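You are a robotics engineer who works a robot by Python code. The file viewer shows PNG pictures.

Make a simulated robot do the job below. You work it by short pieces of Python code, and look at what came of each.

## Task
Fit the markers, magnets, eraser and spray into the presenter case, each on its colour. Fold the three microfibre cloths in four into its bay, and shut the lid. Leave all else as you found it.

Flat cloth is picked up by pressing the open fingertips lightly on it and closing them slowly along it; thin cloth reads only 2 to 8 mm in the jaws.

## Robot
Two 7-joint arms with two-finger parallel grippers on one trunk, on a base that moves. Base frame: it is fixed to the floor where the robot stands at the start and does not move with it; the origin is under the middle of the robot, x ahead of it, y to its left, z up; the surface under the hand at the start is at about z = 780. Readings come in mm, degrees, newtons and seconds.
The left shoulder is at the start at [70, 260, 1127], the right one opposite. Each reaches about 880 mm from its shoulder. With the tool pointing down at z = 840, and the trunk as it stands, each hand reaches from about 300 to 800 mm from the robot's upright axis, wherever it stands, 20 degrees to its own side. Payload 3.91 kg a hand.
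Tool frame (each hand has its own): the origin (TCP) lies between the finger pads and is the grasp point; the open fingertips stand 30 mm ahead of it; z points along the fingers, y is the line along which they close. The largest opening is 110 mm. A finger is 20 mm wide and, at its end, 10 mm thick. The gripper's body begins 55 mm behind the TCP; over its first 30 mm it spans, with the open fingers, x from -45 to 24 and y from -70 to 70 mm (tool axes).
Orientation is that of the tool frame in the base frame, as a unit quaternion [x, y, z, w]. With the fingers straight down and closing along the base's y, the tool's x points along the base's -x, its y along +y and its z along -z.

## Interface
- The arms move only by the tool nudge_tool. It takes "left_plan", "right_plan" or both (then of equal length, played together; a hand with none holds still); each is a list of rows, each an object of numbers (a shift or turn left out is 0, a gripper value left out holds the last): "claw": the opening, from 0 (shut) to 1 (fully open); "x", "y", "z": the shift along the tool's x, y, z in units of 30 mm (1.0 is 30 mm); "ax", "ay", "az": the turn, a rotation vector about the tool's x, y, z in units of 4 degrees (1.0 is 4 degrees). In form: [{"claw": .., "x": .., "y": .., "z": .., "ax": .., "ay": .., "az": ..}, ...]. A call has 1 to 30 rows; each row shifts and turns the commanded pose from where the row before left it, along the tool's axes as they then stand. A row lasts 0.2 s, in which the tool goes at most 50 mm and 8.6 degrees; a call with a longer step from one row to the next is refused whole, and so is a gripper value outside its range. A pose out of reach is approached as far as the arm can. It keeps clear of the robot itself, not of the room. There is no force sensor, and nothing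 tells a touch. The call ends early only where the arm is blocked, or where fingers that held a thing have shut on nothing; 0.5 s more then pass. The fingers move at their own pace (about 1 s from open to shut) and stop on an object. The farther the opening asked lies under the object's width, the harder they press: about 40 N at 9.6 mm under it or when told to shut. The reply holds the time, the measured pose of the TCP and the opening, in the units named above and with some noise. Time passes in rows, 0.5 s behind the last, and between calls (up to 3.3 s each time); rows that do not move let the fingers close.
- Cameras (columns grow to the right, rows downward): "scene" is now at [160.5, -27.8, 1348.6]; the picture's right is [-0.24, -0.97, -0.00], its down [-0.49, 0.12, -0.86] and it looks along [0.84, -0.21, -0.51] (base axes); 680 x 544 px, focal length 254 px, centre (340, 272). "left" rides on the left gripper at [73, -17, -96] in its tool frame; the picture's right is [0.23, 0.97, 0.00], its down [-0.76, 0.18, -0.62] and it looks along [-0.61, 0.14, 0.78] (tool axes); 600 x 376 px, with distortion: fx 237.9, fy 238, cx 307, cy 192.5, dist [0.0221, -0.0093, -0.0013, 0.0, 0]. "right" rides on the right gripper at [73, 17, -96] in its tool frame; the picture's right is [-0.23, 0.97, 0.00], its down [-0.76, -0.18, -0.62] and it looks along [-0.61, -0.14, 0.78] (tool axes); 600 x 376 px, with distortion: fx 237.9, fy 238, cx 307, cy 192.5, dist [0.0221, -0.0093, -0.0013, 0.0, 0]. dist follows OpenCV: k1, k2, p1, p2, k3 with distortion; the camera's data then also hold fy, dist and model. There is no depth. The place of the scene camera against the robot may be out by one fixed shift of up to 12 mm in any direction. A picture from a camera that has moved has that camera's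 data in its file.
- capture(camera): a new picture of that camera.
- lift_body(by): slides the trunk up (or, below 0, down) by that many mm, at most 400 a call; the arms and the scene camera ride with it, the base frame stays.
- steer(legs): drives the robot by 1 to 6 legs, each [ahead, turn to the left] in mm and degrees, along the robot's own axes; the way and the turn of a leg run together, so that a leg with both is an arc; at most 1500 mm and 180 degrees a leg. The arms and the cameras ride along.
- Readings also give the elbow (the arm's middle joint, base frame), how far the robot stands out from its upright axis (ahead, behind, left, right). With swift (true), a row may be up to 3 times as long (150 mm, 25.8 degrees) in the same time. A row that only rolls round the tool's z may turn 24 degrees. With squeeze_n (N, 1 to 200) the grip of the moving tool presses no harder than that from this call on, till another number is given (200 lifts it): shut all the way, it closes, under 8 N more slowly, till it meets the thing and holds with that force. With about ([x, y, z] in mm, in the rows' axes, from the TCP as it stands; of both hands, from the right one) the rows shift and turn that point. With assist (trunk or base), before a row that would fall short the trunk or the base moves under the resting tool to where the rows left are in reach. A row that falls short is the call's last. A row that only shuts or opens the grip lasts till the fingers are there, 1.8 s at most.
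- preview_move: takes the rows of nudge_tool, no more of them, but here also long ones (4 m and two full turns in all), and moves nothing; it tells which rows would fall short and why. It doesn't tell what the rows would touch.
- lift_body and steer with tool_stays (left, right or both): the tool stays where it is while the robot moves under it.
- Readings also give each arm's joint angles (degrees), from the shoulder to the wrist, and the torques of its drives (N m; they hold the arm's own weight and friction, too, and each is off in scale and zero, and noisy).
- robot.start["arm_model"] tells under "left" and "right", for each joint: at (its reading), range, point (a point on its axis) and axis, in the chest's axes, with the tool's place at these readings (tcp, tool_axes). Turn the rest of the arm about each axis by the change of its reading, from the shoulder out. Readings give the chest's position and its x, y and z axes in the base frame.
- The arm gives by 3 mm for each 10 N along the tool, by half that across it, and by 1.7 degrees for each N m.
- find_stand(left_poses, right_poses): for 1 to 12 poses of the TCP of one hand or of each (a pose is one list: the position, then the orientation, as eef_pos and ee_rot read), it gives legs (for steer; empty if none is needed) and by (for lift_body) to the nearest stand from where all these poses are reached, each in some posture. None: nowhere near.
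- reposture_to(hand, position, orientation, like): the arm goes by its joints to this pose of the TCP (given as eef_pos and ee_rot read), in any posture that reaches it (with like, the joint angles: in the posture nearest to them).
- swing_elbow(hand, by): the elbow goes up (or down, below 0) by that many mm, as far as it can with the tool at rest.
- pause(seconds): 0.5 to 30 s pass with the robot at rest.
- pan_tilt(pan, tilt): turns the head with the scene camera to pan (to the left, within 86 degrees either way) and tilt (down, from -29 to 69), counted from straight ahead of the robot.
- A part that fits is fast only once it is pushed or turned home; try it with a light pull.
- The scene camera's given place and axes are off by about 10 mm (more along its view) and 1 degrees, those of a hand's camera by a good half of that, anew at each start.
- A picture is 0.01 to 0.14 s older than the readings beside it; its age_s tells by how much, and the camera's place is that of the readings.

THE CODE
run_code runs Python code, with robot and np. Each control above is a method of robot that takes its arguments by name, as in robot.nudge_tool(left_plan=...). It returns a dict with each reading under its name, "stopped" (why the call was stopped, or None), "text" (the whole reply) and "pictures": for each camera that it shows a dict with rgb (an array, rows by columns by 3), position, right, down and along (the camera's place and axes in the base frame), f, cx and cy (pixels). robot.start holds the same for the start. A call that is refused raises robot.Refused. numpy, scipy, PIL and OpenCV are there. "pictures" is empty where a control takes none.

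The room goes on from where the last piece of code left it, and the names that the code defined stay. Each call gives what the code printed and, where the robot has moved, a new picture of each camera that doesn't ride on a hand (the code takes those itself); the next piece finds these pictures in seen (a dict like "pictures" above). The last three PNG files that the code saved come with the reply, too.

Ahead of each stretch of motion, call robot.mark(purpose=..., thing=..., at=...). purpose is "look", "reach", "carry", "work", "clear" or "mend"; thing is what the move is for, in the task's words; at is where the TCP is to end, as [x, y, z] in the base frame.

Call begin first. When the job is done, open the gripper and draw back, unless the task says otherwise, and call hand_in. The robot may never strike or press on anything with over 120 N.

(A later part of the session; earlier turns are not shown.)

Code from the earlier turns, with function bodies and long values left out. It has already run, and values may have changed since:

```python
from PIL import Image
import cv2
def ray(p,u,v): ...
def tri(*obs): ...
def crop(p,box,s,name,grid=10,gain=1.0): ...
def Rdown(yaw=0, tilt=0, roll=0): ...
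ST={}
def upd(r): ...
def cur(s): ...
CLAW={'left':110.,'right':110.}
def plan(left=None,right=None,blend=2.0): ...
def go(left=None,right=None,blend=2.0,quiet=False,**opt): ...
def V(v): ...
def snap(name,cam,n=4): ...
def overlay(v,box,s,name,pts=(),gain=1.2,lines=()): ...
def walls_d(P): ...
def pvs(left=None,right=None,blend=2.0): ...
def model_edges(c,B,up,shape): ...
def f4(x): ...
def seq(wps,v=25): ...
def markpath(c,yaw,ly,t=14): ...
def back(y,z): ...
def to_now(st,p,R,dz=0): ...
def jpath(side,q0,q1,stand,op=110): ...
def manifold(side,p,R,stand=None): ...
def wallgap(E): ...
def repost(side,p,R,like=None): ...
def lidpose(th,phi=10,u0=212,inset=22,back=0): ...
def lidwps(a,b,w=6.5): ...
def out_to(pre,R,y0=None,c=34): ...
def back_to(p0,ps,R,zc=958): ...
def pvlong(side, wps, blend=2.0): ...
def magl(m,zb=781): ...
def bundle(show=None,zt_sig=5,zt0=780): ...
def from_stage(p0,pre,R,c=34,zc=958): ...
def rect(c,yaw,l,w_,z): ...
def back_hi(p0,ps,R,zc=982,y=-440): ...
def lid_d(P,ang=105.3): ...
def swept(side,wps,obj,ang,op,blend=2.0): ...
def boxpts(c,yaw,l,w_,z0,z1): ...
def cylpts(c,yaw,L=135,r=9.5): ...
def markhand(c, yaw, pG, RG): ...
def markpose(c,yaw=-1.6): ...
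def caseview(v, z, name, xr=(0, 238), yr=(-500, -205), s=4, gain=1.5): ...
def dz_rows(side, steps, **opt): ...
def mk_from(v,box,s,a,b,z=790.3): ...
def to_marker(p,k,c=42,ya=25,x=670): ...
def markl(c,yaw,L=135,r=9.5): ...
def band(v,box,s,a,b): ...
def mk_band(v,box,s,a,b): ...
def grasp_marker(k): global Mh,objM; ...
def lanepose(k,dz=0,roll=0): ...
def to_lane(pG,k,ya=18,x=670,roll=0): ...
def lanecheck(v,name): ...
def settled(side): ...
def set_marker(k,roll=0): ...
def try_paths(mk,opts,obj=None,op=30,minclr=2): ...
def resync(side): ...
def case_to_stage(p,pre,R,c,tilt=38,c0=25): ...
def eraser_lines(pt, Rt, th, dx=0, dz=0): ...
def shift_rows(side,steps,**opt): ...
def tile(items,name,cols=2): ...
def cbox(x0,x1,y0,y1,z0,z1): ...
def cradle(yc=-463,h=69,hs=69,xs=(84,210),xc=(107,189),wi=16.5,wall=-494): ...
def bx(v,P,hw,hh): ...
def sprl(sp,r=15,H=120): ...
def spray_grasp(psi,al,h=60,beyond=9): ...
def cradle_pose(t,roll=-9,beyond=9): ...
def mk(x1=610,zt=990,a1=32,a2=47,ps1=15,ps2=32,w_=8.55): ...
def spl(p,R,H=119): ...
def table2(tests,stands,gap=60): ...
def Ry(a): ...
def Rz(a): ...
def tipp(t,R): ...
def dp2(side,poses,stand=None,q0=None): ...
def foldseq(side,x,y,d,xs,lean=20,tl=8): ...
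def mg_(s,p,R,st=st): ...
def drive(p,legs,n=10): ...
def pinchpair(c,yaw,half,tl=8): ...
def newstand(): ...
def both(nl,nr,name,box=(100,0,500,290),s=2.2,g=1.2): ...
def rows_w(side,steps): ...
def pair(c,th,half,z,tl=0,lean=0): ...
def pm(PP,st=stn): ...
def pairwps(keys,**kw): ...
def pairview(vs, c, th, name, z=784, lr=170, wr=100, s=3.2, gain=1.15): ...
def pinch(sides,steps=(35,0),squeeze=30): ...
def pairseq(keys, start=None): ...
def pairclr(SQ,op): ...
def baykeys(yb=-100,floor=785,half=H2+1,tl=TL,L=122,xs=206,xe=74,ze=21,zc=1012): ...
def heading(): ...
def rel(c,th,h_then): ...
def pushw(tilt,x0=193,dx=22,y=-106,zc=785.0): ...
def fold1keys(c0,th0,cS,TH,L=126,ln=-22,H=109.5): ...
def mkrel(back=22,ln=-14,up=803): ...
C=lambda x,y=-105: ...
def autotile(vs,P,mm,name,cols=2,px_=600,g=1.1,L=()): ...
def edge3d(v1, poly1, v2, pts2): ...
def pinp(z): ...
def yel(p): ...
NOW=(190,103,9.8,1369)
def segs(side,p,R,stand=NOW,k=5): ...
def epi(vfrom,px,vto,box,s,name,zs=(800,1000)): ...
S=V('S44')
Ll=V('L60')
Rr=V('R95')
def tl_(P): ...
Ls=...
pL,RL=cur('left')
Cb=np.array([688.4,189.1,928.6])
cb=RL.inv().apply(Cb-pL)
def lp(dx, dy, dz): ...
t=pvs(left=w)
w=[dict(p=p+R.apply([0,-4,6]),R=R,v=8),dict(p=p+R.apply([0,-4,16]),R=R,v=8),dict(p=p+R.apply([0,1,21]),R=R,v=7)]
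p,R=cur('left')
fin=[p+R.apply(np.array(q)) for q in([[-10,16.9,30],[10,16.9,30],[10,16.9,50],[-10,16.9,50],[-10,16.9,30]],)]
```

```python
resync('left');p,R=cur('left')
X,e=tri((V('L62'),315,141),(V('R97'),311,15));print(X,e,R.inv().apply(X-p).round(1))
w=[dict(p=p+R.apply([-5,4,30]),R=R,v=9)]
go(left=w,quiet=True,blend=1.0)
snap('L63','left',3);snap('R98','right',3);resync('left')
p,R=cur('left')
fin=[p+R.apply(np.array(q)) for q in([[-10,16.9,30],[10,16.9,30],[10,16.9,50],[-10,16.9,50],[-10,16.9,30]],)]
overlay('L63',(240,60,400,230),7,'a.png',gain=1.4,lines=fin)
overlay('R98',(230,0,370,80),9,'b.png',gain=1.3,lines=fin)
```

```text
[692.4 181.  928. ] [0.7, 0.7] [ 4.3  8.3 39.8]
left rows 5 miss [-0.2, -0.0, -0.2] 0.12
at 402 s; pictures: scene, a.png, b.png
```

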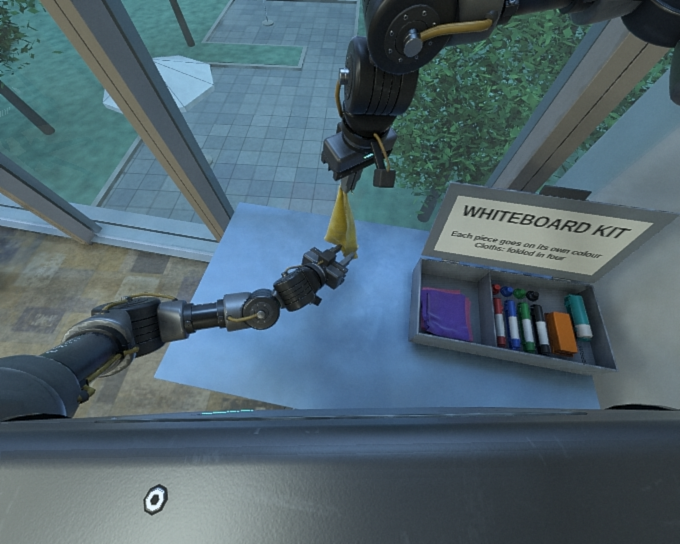

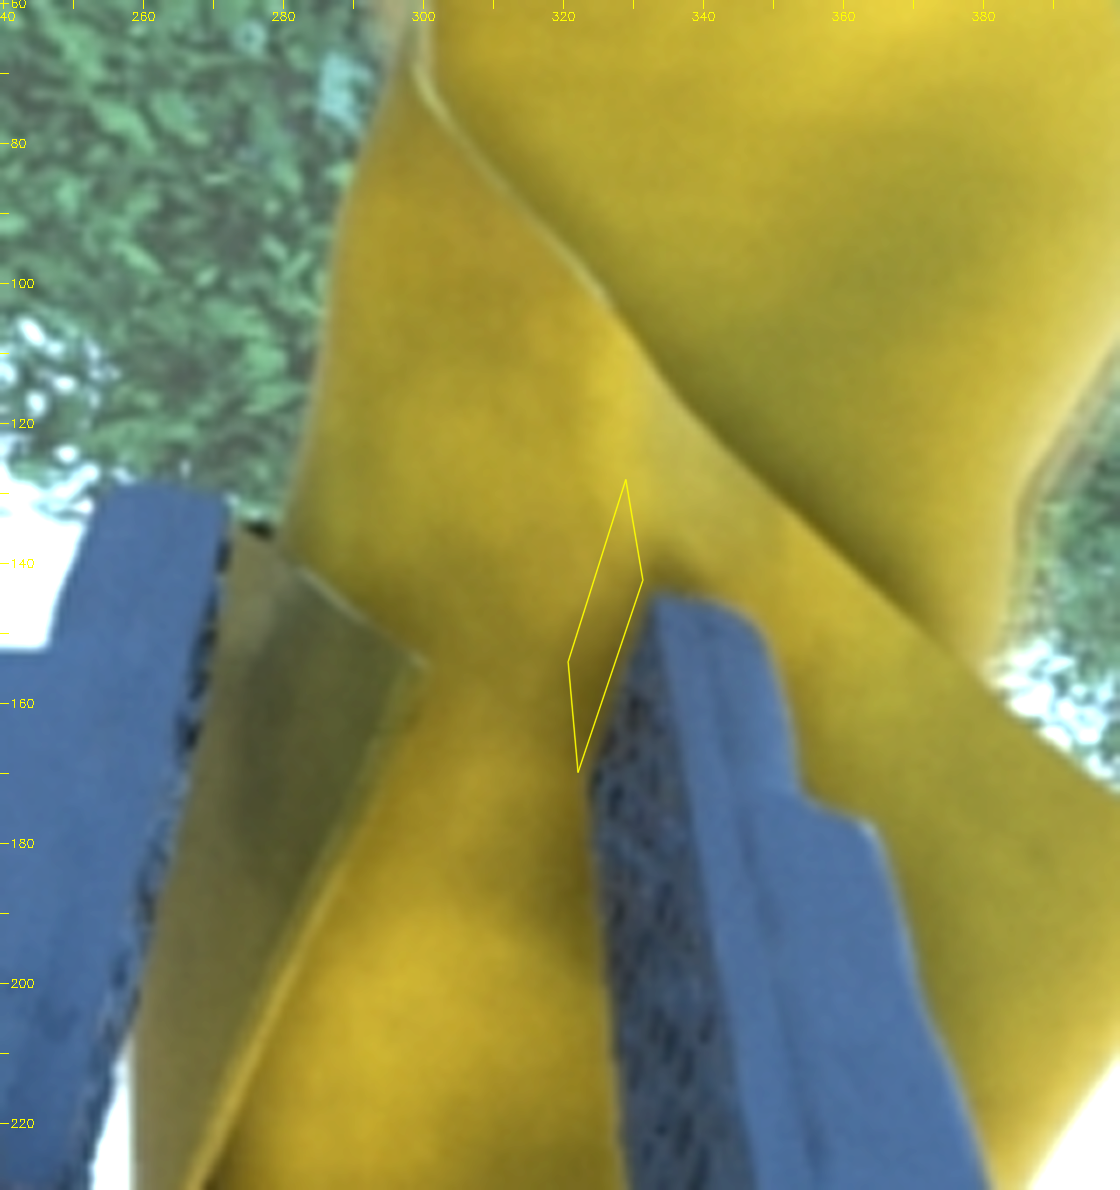

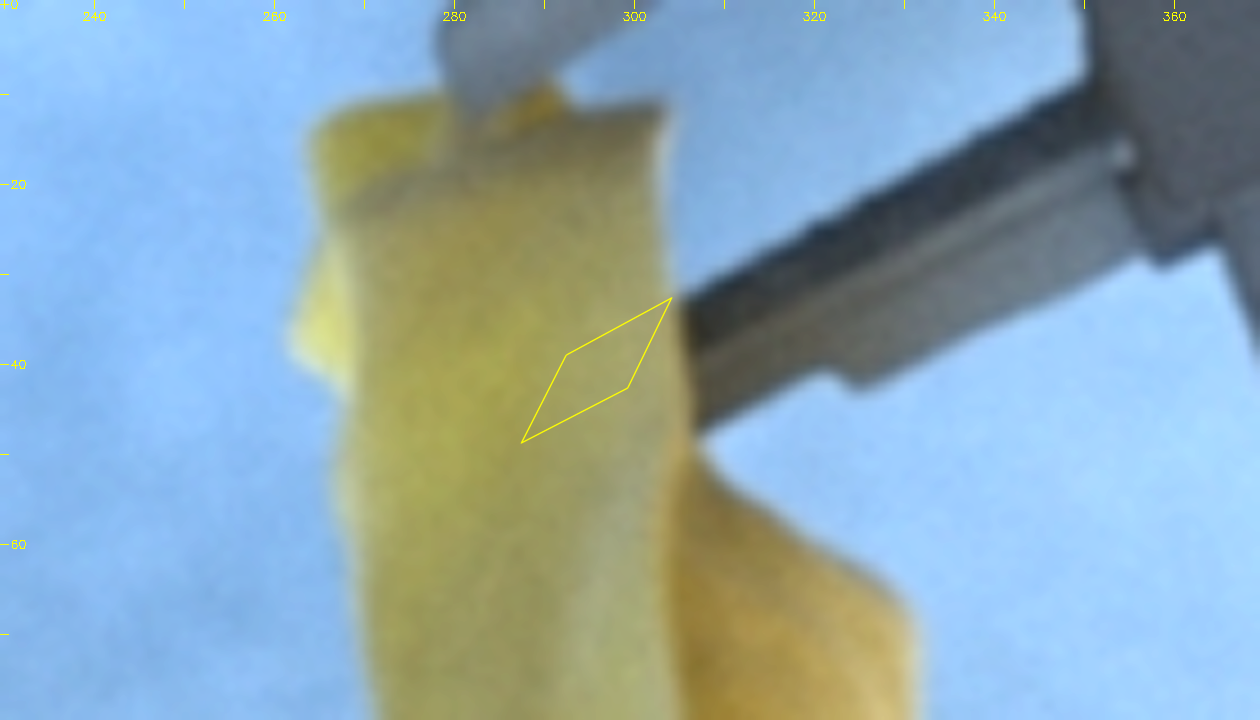

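```python
resync('left');p,R=cur('left')
X,e=tri((V('L63'),301,155),(V('R98'),304,11));cb=R.inv().apply(X-p);print(X,e,cb.round(1))
dx=float(np.clip(cb[0]-5,-5,12));dz=float(np.clip((cb[2]-10)*1.5,6,24));print(dx,dz)
w=[dict(p=p+R.apply([dx,-4,dz]),R=R,v=8,c=44)]
go(left=w,quiet=True,blend=1.0)
snap('L64','left',3);snap('R99','right',3);resync('left')
p,R=cur('left');h=ST['left_opening']/2
fin=[p+R.apply(np.array([[-10,s*h,30],[10,s*h,30],[10,s*h,10],[-10,s*h,10],[-10,s*h,30]])) for s in(-1,0,1)]
overlay('L64',(240,60,400,230),7,'a.png',gain=1.4,lines=fin)
overlay('R99',(230,0,370,80),9,'b.png',gain=1.3,lines=fin)
```

```text
[693.6 173.  928.1] [1.9, 1.9] [ 7.2 -2.2 13.9]
2.179999336909254 6.0
left rows 2 miss [-0.1, 0.2, -0.9] 0.11
at 403 s; pictures: scene, a.png, b.png
```

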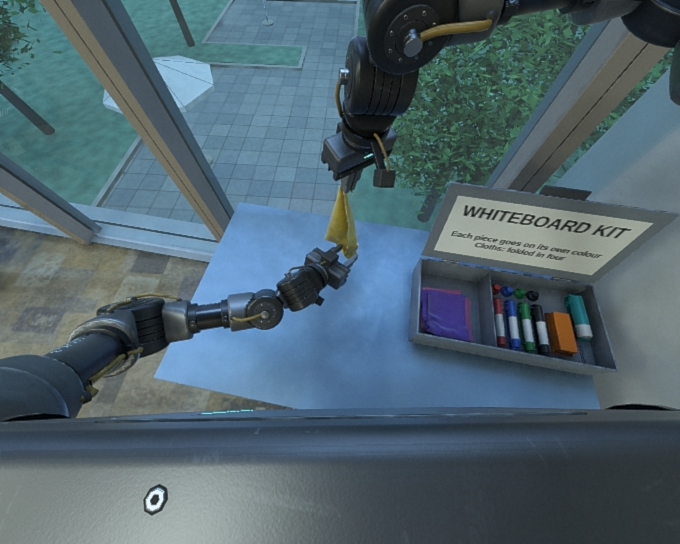

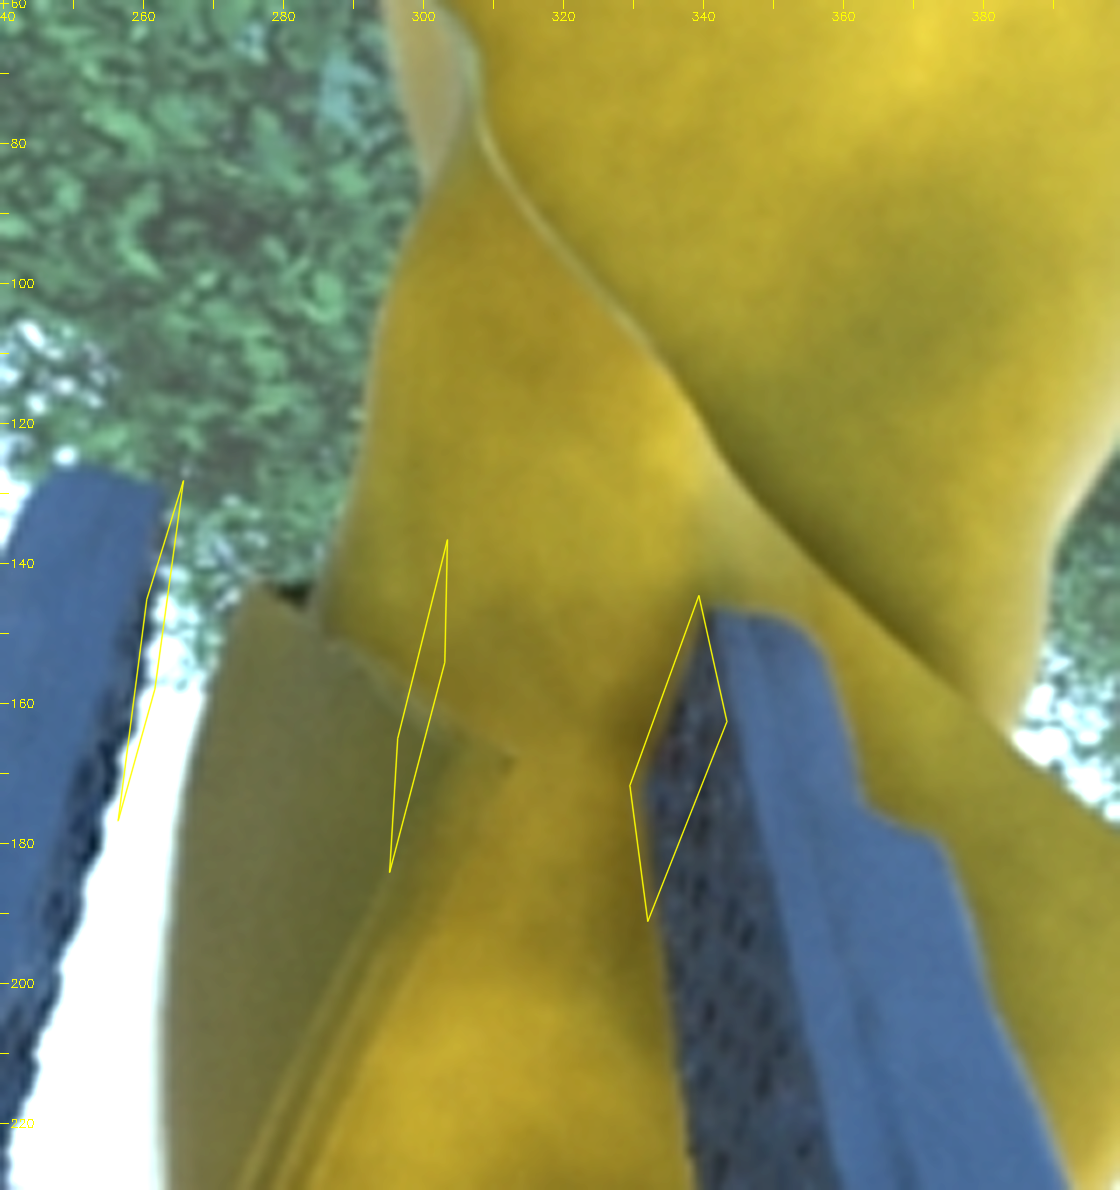

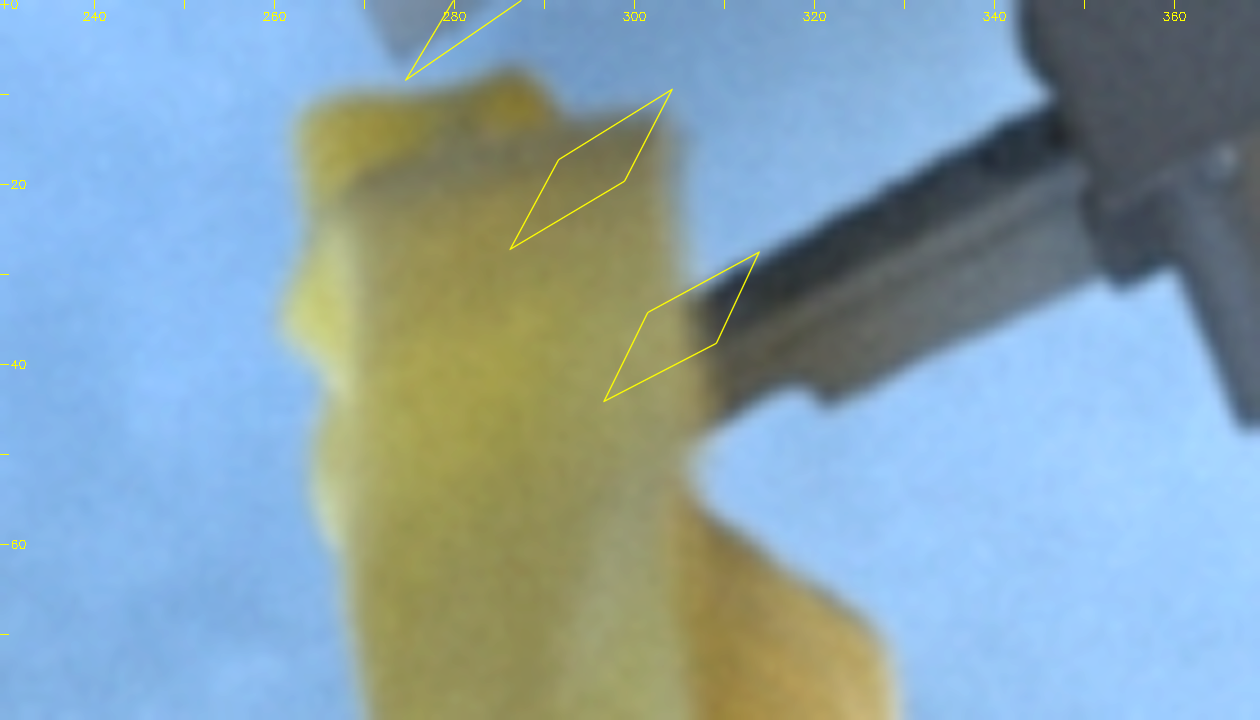

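```python
r=upd(robot.nudge_tool(left_plan=[dict(y=3/30,z=2/30,claw=22/110),dict(y=2/30,claw=10/110),dict(claw=0)],squeeze_n=30));CLAW['left']=0
print(ST['left_opening'],r['stopped'])
snap('L65','left',3);snap('R100','right',3);resync('left')
overlay('L65',(240,60,400,230),7,'a.png',gain=1.4)
overlay('R100',(230,0,370,80),9,'b.png',gain=1.3)
```

```text
2.2 None
at 406 s; pictures: scene, a.png, b.png
```

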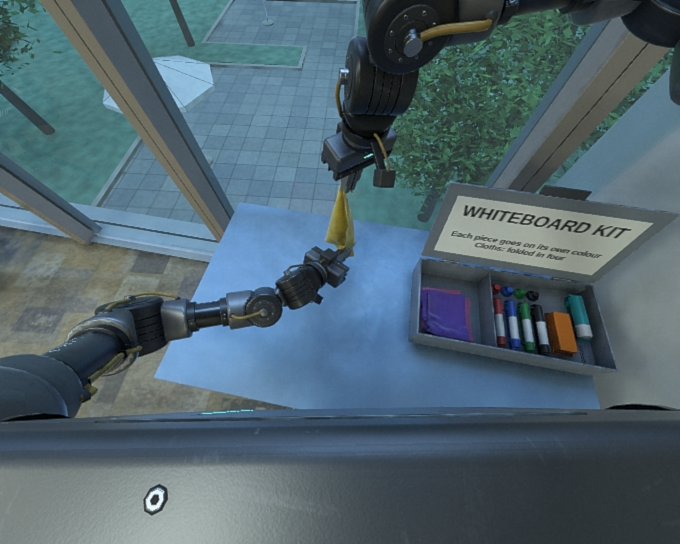

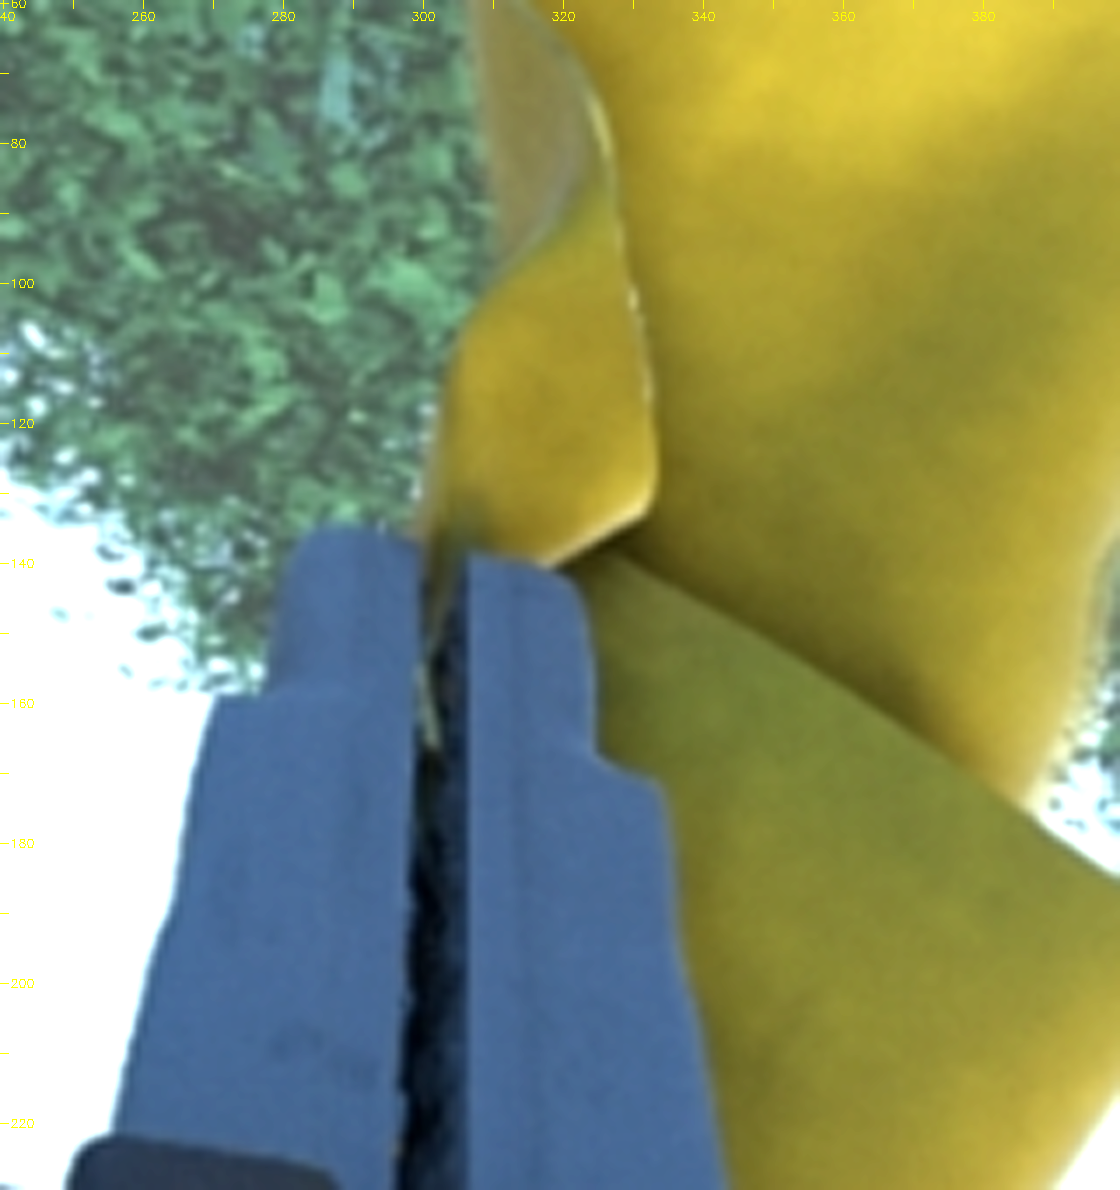

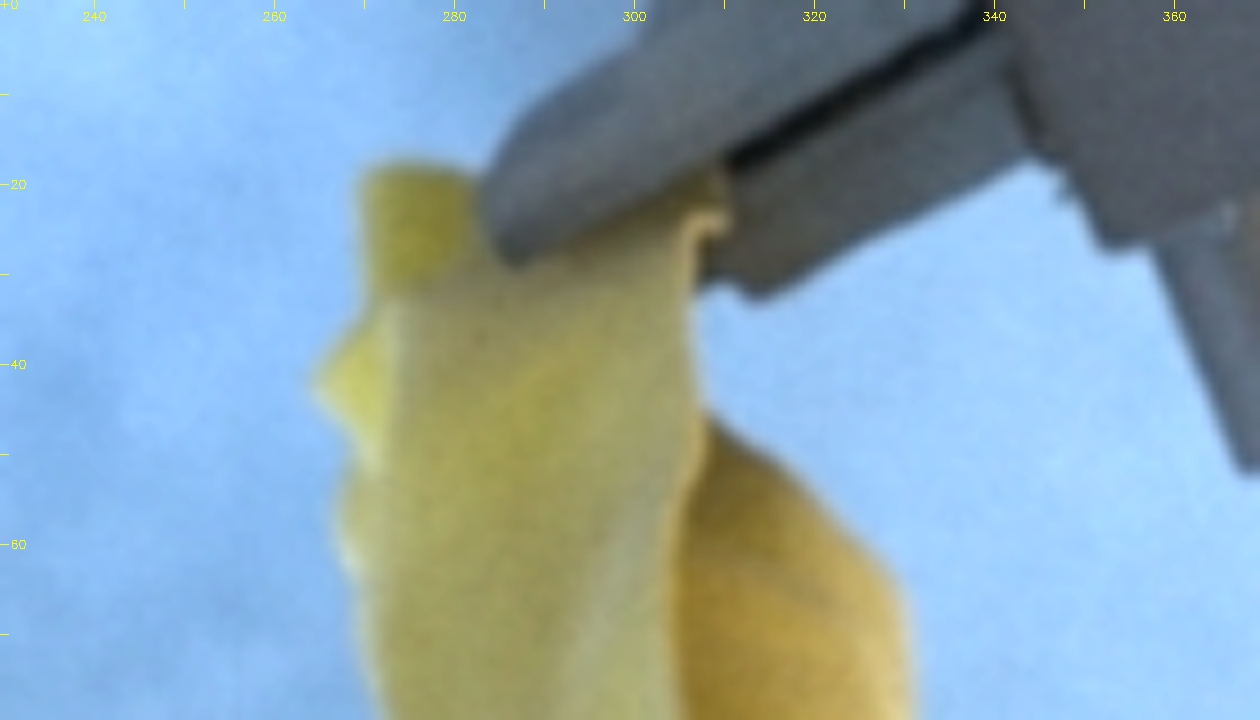

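```python
resync('left');resync('right')
qR=np.array(ST['right_joint angles']);qL=np.array(ST['left_joint angles'])
GL=np.array([-10,0,10.])  # where the top edge leaves the left jaws (tool frame)
pl,Rl=cur('left');pr,Rr_=cur('right');tr=pr+Rr_.apply([0,0,30]);gl=pl+Rl.apply(GL);print(tr.round(),gl.round(),np.linalg.norm(tr-gl).round(1))
def spread(trE,yawE,th,D=222,n=7,tlE=-6,rtl=10):
    WL=[];WR=[]
    for s in np.linspace(0,1,n+1)[1:]:
        t=tr+(np.array(trE)-tr)*s;al=np.radians(3+87*s);ph=np.radians(160+(90+th-160)*min(1,s*1.1))
        g=t+D*np.array([np.sin(al)*np.cos(ph),np.sin(al)*np.sin(ph),-np.cos(al)])
        RL=Rdown(-28+(th-90+28)*s,66+(tlE-66)*s);RR=Rdown(42+(yawE-42)*s,14+(rtl-14)*s)
        WL.append(dict(p=g-RL.apply(GL),R=RL,v=49,w=8.5,n=2.2));WR.append(dict(p=tipp(t,RR),R=RR,v=49,w=8.5,n=2.2))
    return WL,WR
for trE,yw,th in (([660,120,1080],42,0),([660,120,1080],55,0),([620,140,1080],50,-20),([600,160,1080],55,-35)):
    WL,WR=spread(trE,yw,th)
    print(trE,yw,th,pvs(left=WL,right=WR))
    for s,W,q in(('left',WL,qL),('right',WR,qR)):
        m,Q,E=dp2(s,seq([cur(s)]+[(w['p'],w['R']) for w in W]),NOW,q);print('  ',s,round(m),Q[-1].round() if m>=0 else Q)
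```

```text
[ 708.  173. 1165.] [704. 171. 941.] 224.1
[660, 120, 1080] 42 0 18 every row is in reach
   left 21 [ 110.   14. -126.  105.  -62.   10.   78.]
   right 12 [ 101.   13. -105.  116.  -71.   -5.  160.]
[660, 120, 1080] 55 0 18 every row is in reach
   left 21 [ 110.   14. -126.  105.  -62.   10.   78.]
   right 17 [ 109.   12. -116.  116.  -57.   -1.  147.]
[620, 140, 1080] 50 -20 18 every row is in reach
   left 21 [ 108.   14. -125.   97.  -63.   10.   51.]
   right 12 [ 100.    9. -103.  120.  -72.   -6.  160.]
[600, 160, 1080] 55 -35 18 every row is in reach
   left 21 [ 107.   11. -126.   89.  -61.   12.   32.]
   right 13 [ 101.    5. -103.  120.  -70.   -6.  159.]
at 406 s; pictures: scene
```

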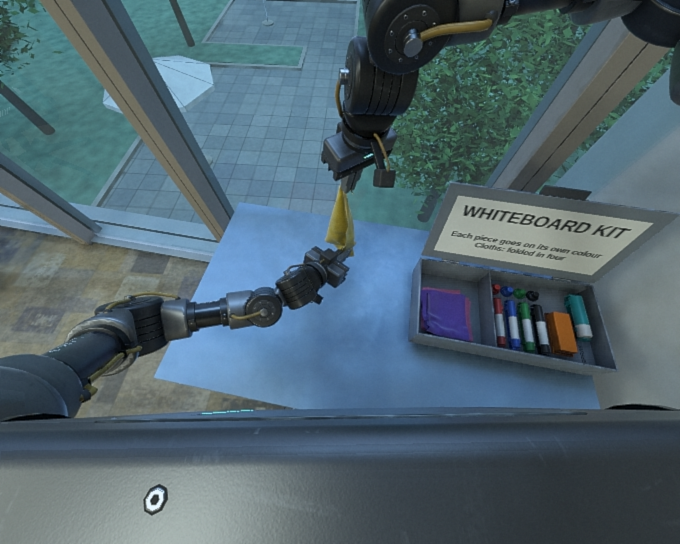

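```python
def spread(trE,yawE,th,D=222,n=7,tlE=-6,rtl=10):
    WL=[];WR=[]
    for s in np.linspace(0,1,n+1)[1:]:
        t=tr+(np.array(trE)-tr)*[s,s,s**2.3];al=np.radians(3+87*s);ph=np.radians(165+(90+th-165)*min(1,s*1.05))
        g=t+D*np.array([np.sin(al)*np.cos(ph),np.sin(al)*np.sin(ph),-np.cos(al)])
        RL=Rdown(-28+(th-90+28)*s,66+(tlE-66)*s);RR=Rdown(42+(yawE-42)*s,14+(rtl-14)*s)
        WL.append(dict(p=g-RL.apply(GL),R=RL,v=49,w=8.5,n=2.3));WR.append(dict(p=tipp(t,RR),R=RR,v=49,w=8.5,n=2.3))
    return WL,WR
WL,WR=spread([650,140,1085],48,-18)
t=pvs(left=WL,right=WR);print(t)
kw,G=plan(WL,WR);print([round(float(np.linalg.norm((a[0]+a[1].apply(GL))-(b[0]+b[1].apply([0,0,30]))))) for a,b in zip(G['left'],G['right'])])
if 'every row' in t:
    robot.mark(purpose='work',thing='yellow microfibre cloth',at=WL[-1]['p'].round().tolist())
    go(left=WL,right=WR)
```

```text
19 every row is in reach
[223, 222, 221, 221, 220, 220, 220, 220, 220, 220, 220, 219, 220, 219, 219, 220, 220, 221, 222]
left rows 19 miss [-1.5, 1.4, -0.8] 0.16
right rows 19 miss [0.4, -0.1, 0.4] 0.46
left p [719.9, 361.0, 1095.2] z [0.031, 0.099, -0.995] y [0.952, -0.306, -0.001] open 2.0 
   q [102.9, 14.6, -115.8, 89.6, -71.9, 8.5, 45.9] el [564.0, 502.0, 1439.0] 
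   tq [23.46, -0.32, 6.86, -0.36, 0.0, -0.16, 0.06]
right p [646.9, 136.0, 1114.9] z [0.118, 0.126, -0.985] y [-0.738, 0.675, -0.002] open 2.4 
   q [103.5, 9.9, -106.6, 115.3, -67.8, -3.3, 156.9] el [675.0, -113.0, 1449.0] 
   tq [24.88, 1.57, 7.0, -1.29, -0.03, -0.13, 0.03]
t 409.8 base [192.2, 101.8, 9.8] chest [190.9, 102.8, 1369.3] stopped None
at 410 s; pictures: scene
```

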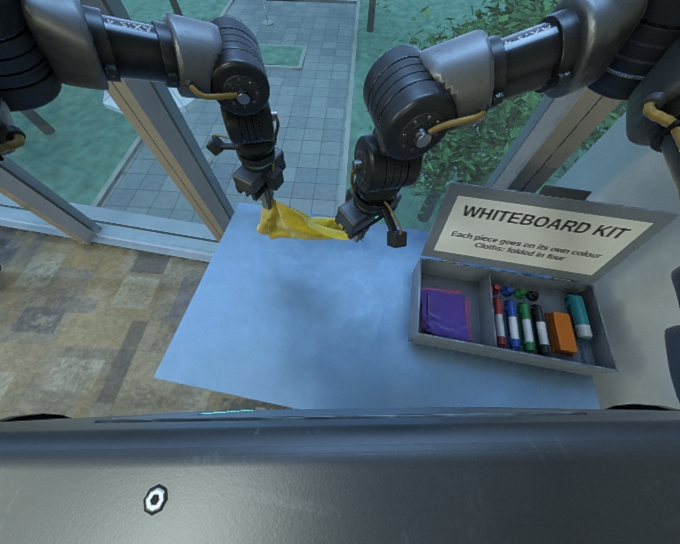

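```python
snap('L66','left',3);snap('R101','right',3);snap('S46','scene',4)
crop(V('S46'),(220,150,420,310),7,'a.png',gain=1.3,grid=10)
Image.fromarray(cv2.resize(np.vstack([V('L66')['rgb'][::-1,::-1],V('R101')['rgb'][::-1,::-1]]),None,fx=2.4,fy=2.4,interpolation=cv2.INTER_CUBIC)).save('b.png')
```

```text
at 411 s; pictures: a.png, b.png
```

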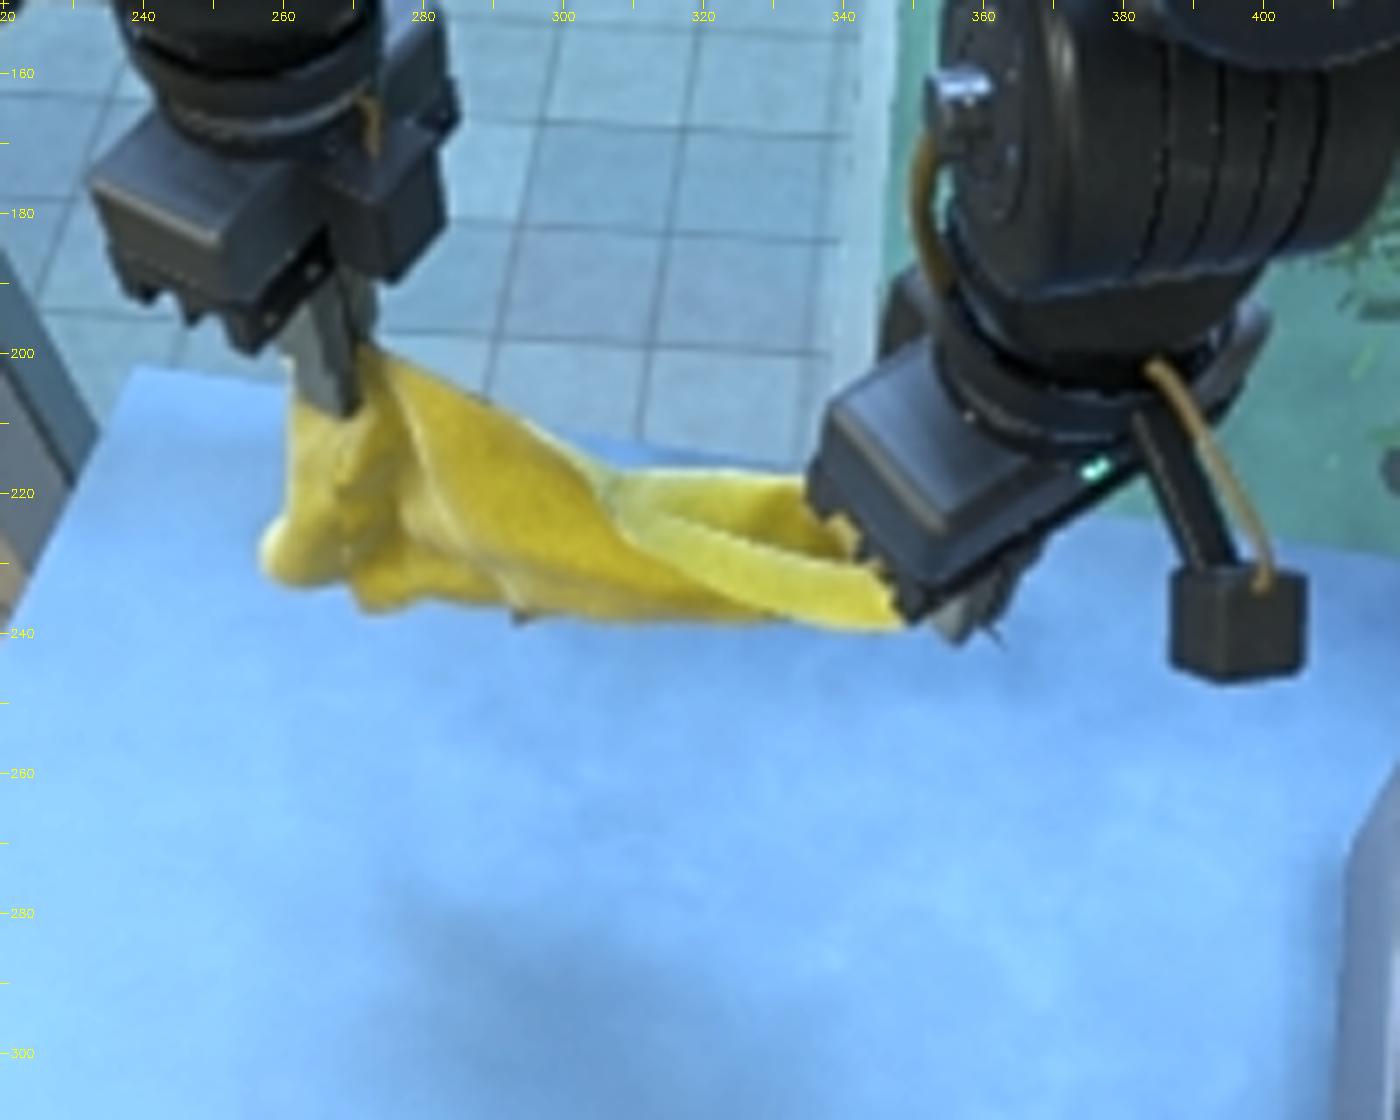

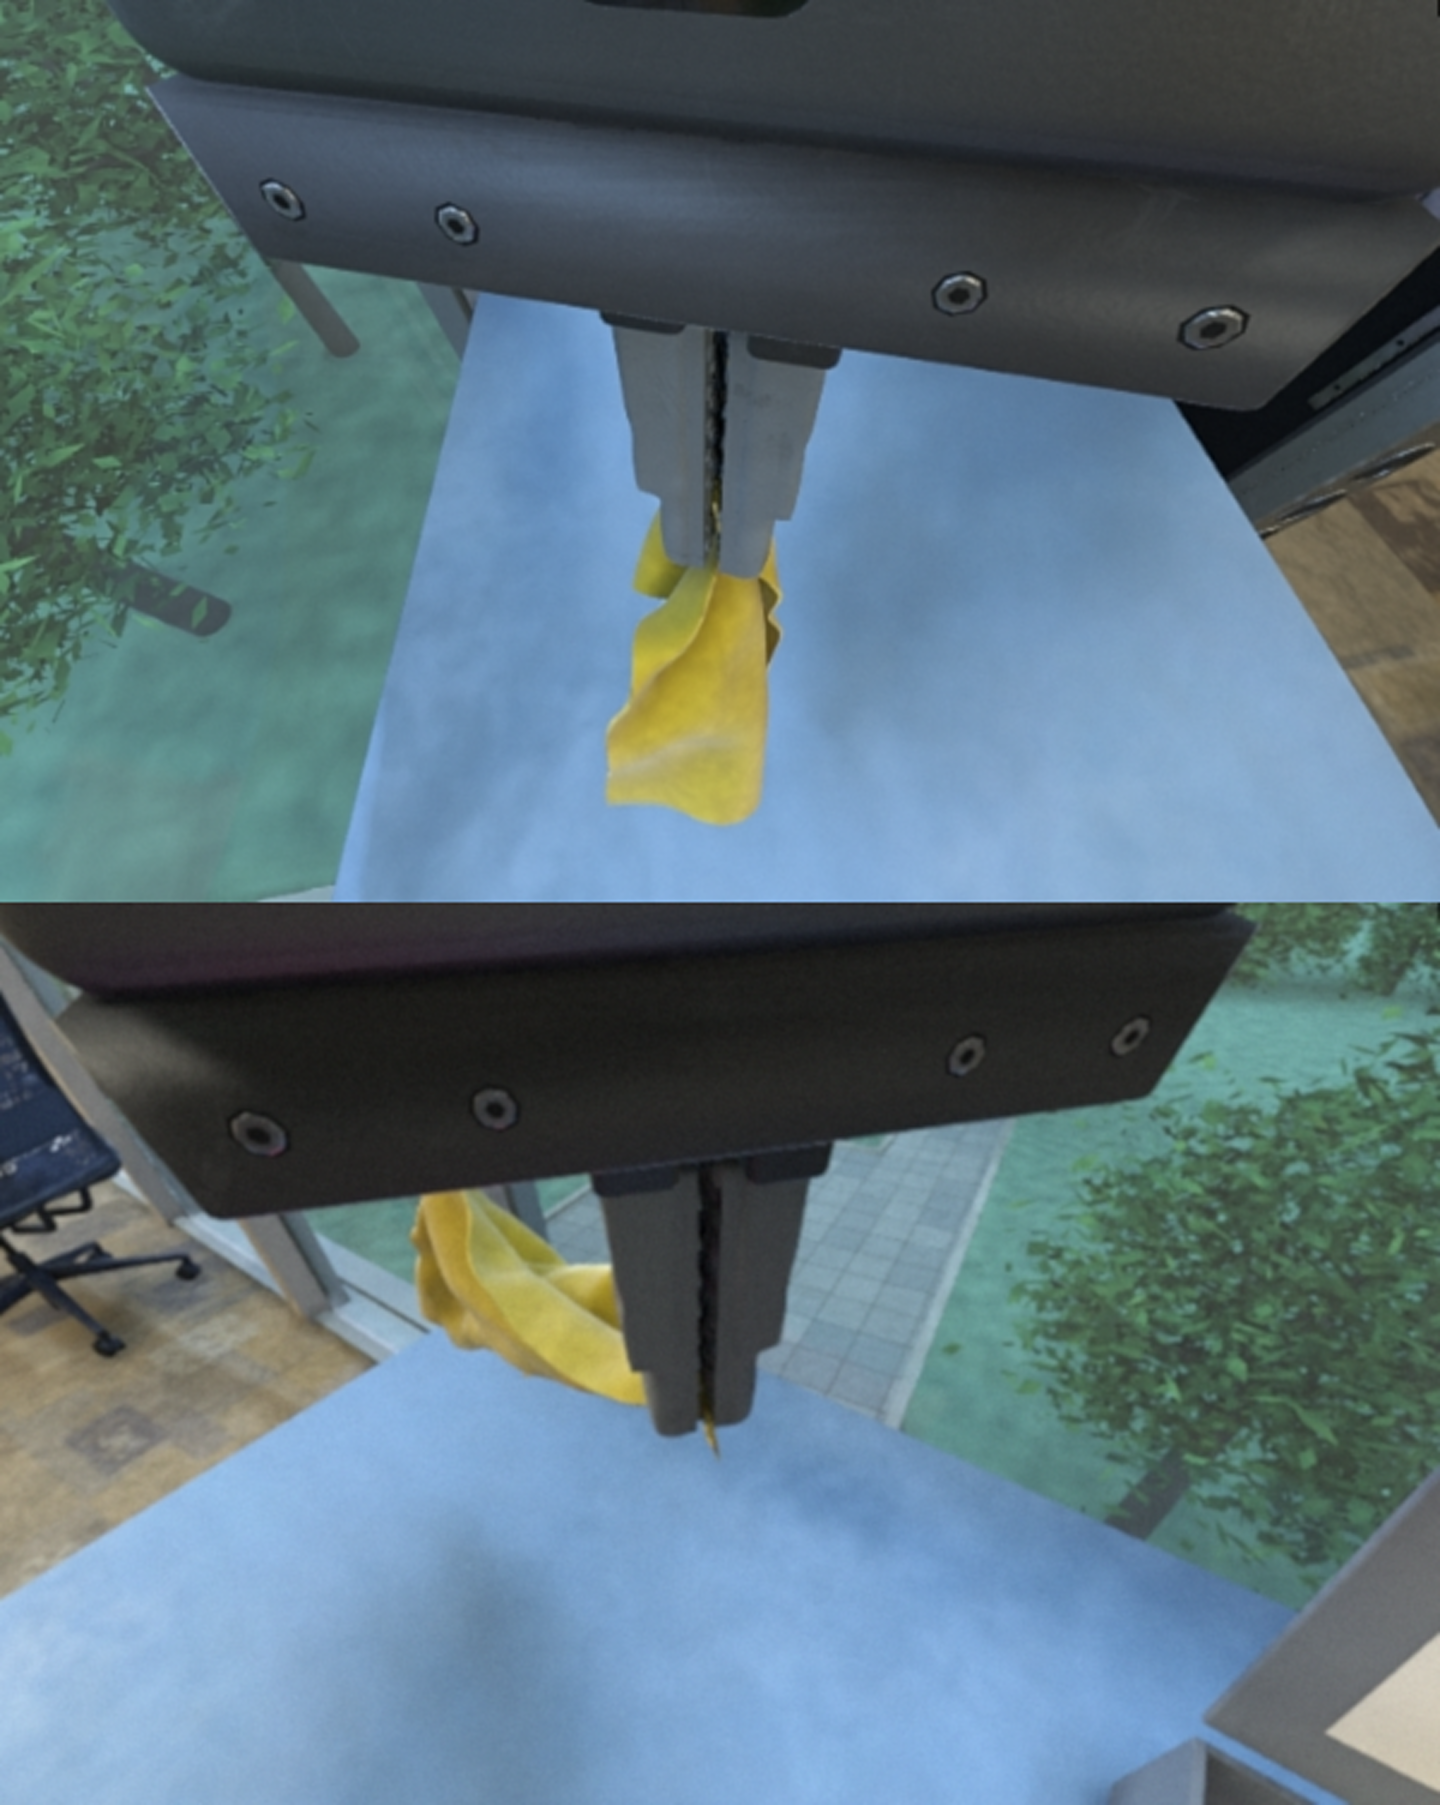

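```python
crop(V('L66'),(250,20,370,190),9,'a.png',gain=1.15,grid=10)
crop(V('S46'),(250,185,360,250),16,'b.png',gain=1.2,grid=5)
crop(V('R101'),(320,150,440,270),10,'c.png',gain=1.3,grid=10)
S=V('S46');Ll=V('L66');Rr=V('R101')
print(tri((Ll,290,34),(S,259,230)),tri((Ll,346,42),(S,272,237)),tri((Ll,346,42),(S,294,239)),tri((Ll,346,42),(S,285,215)))
```

```text
(array([718.7, 420.6, 956.3]), [0.9, 0.9]) (array([775.8, 414.7, 853. ]), [9.2, 9.2]) (array([807.4, 388. , 778.1]), [21.3, 21.3]) (array([784.4, 390.1, 933.6]), [25.7, 25.7])
at 411 s; pictures: a.png, b.png, c.png
```

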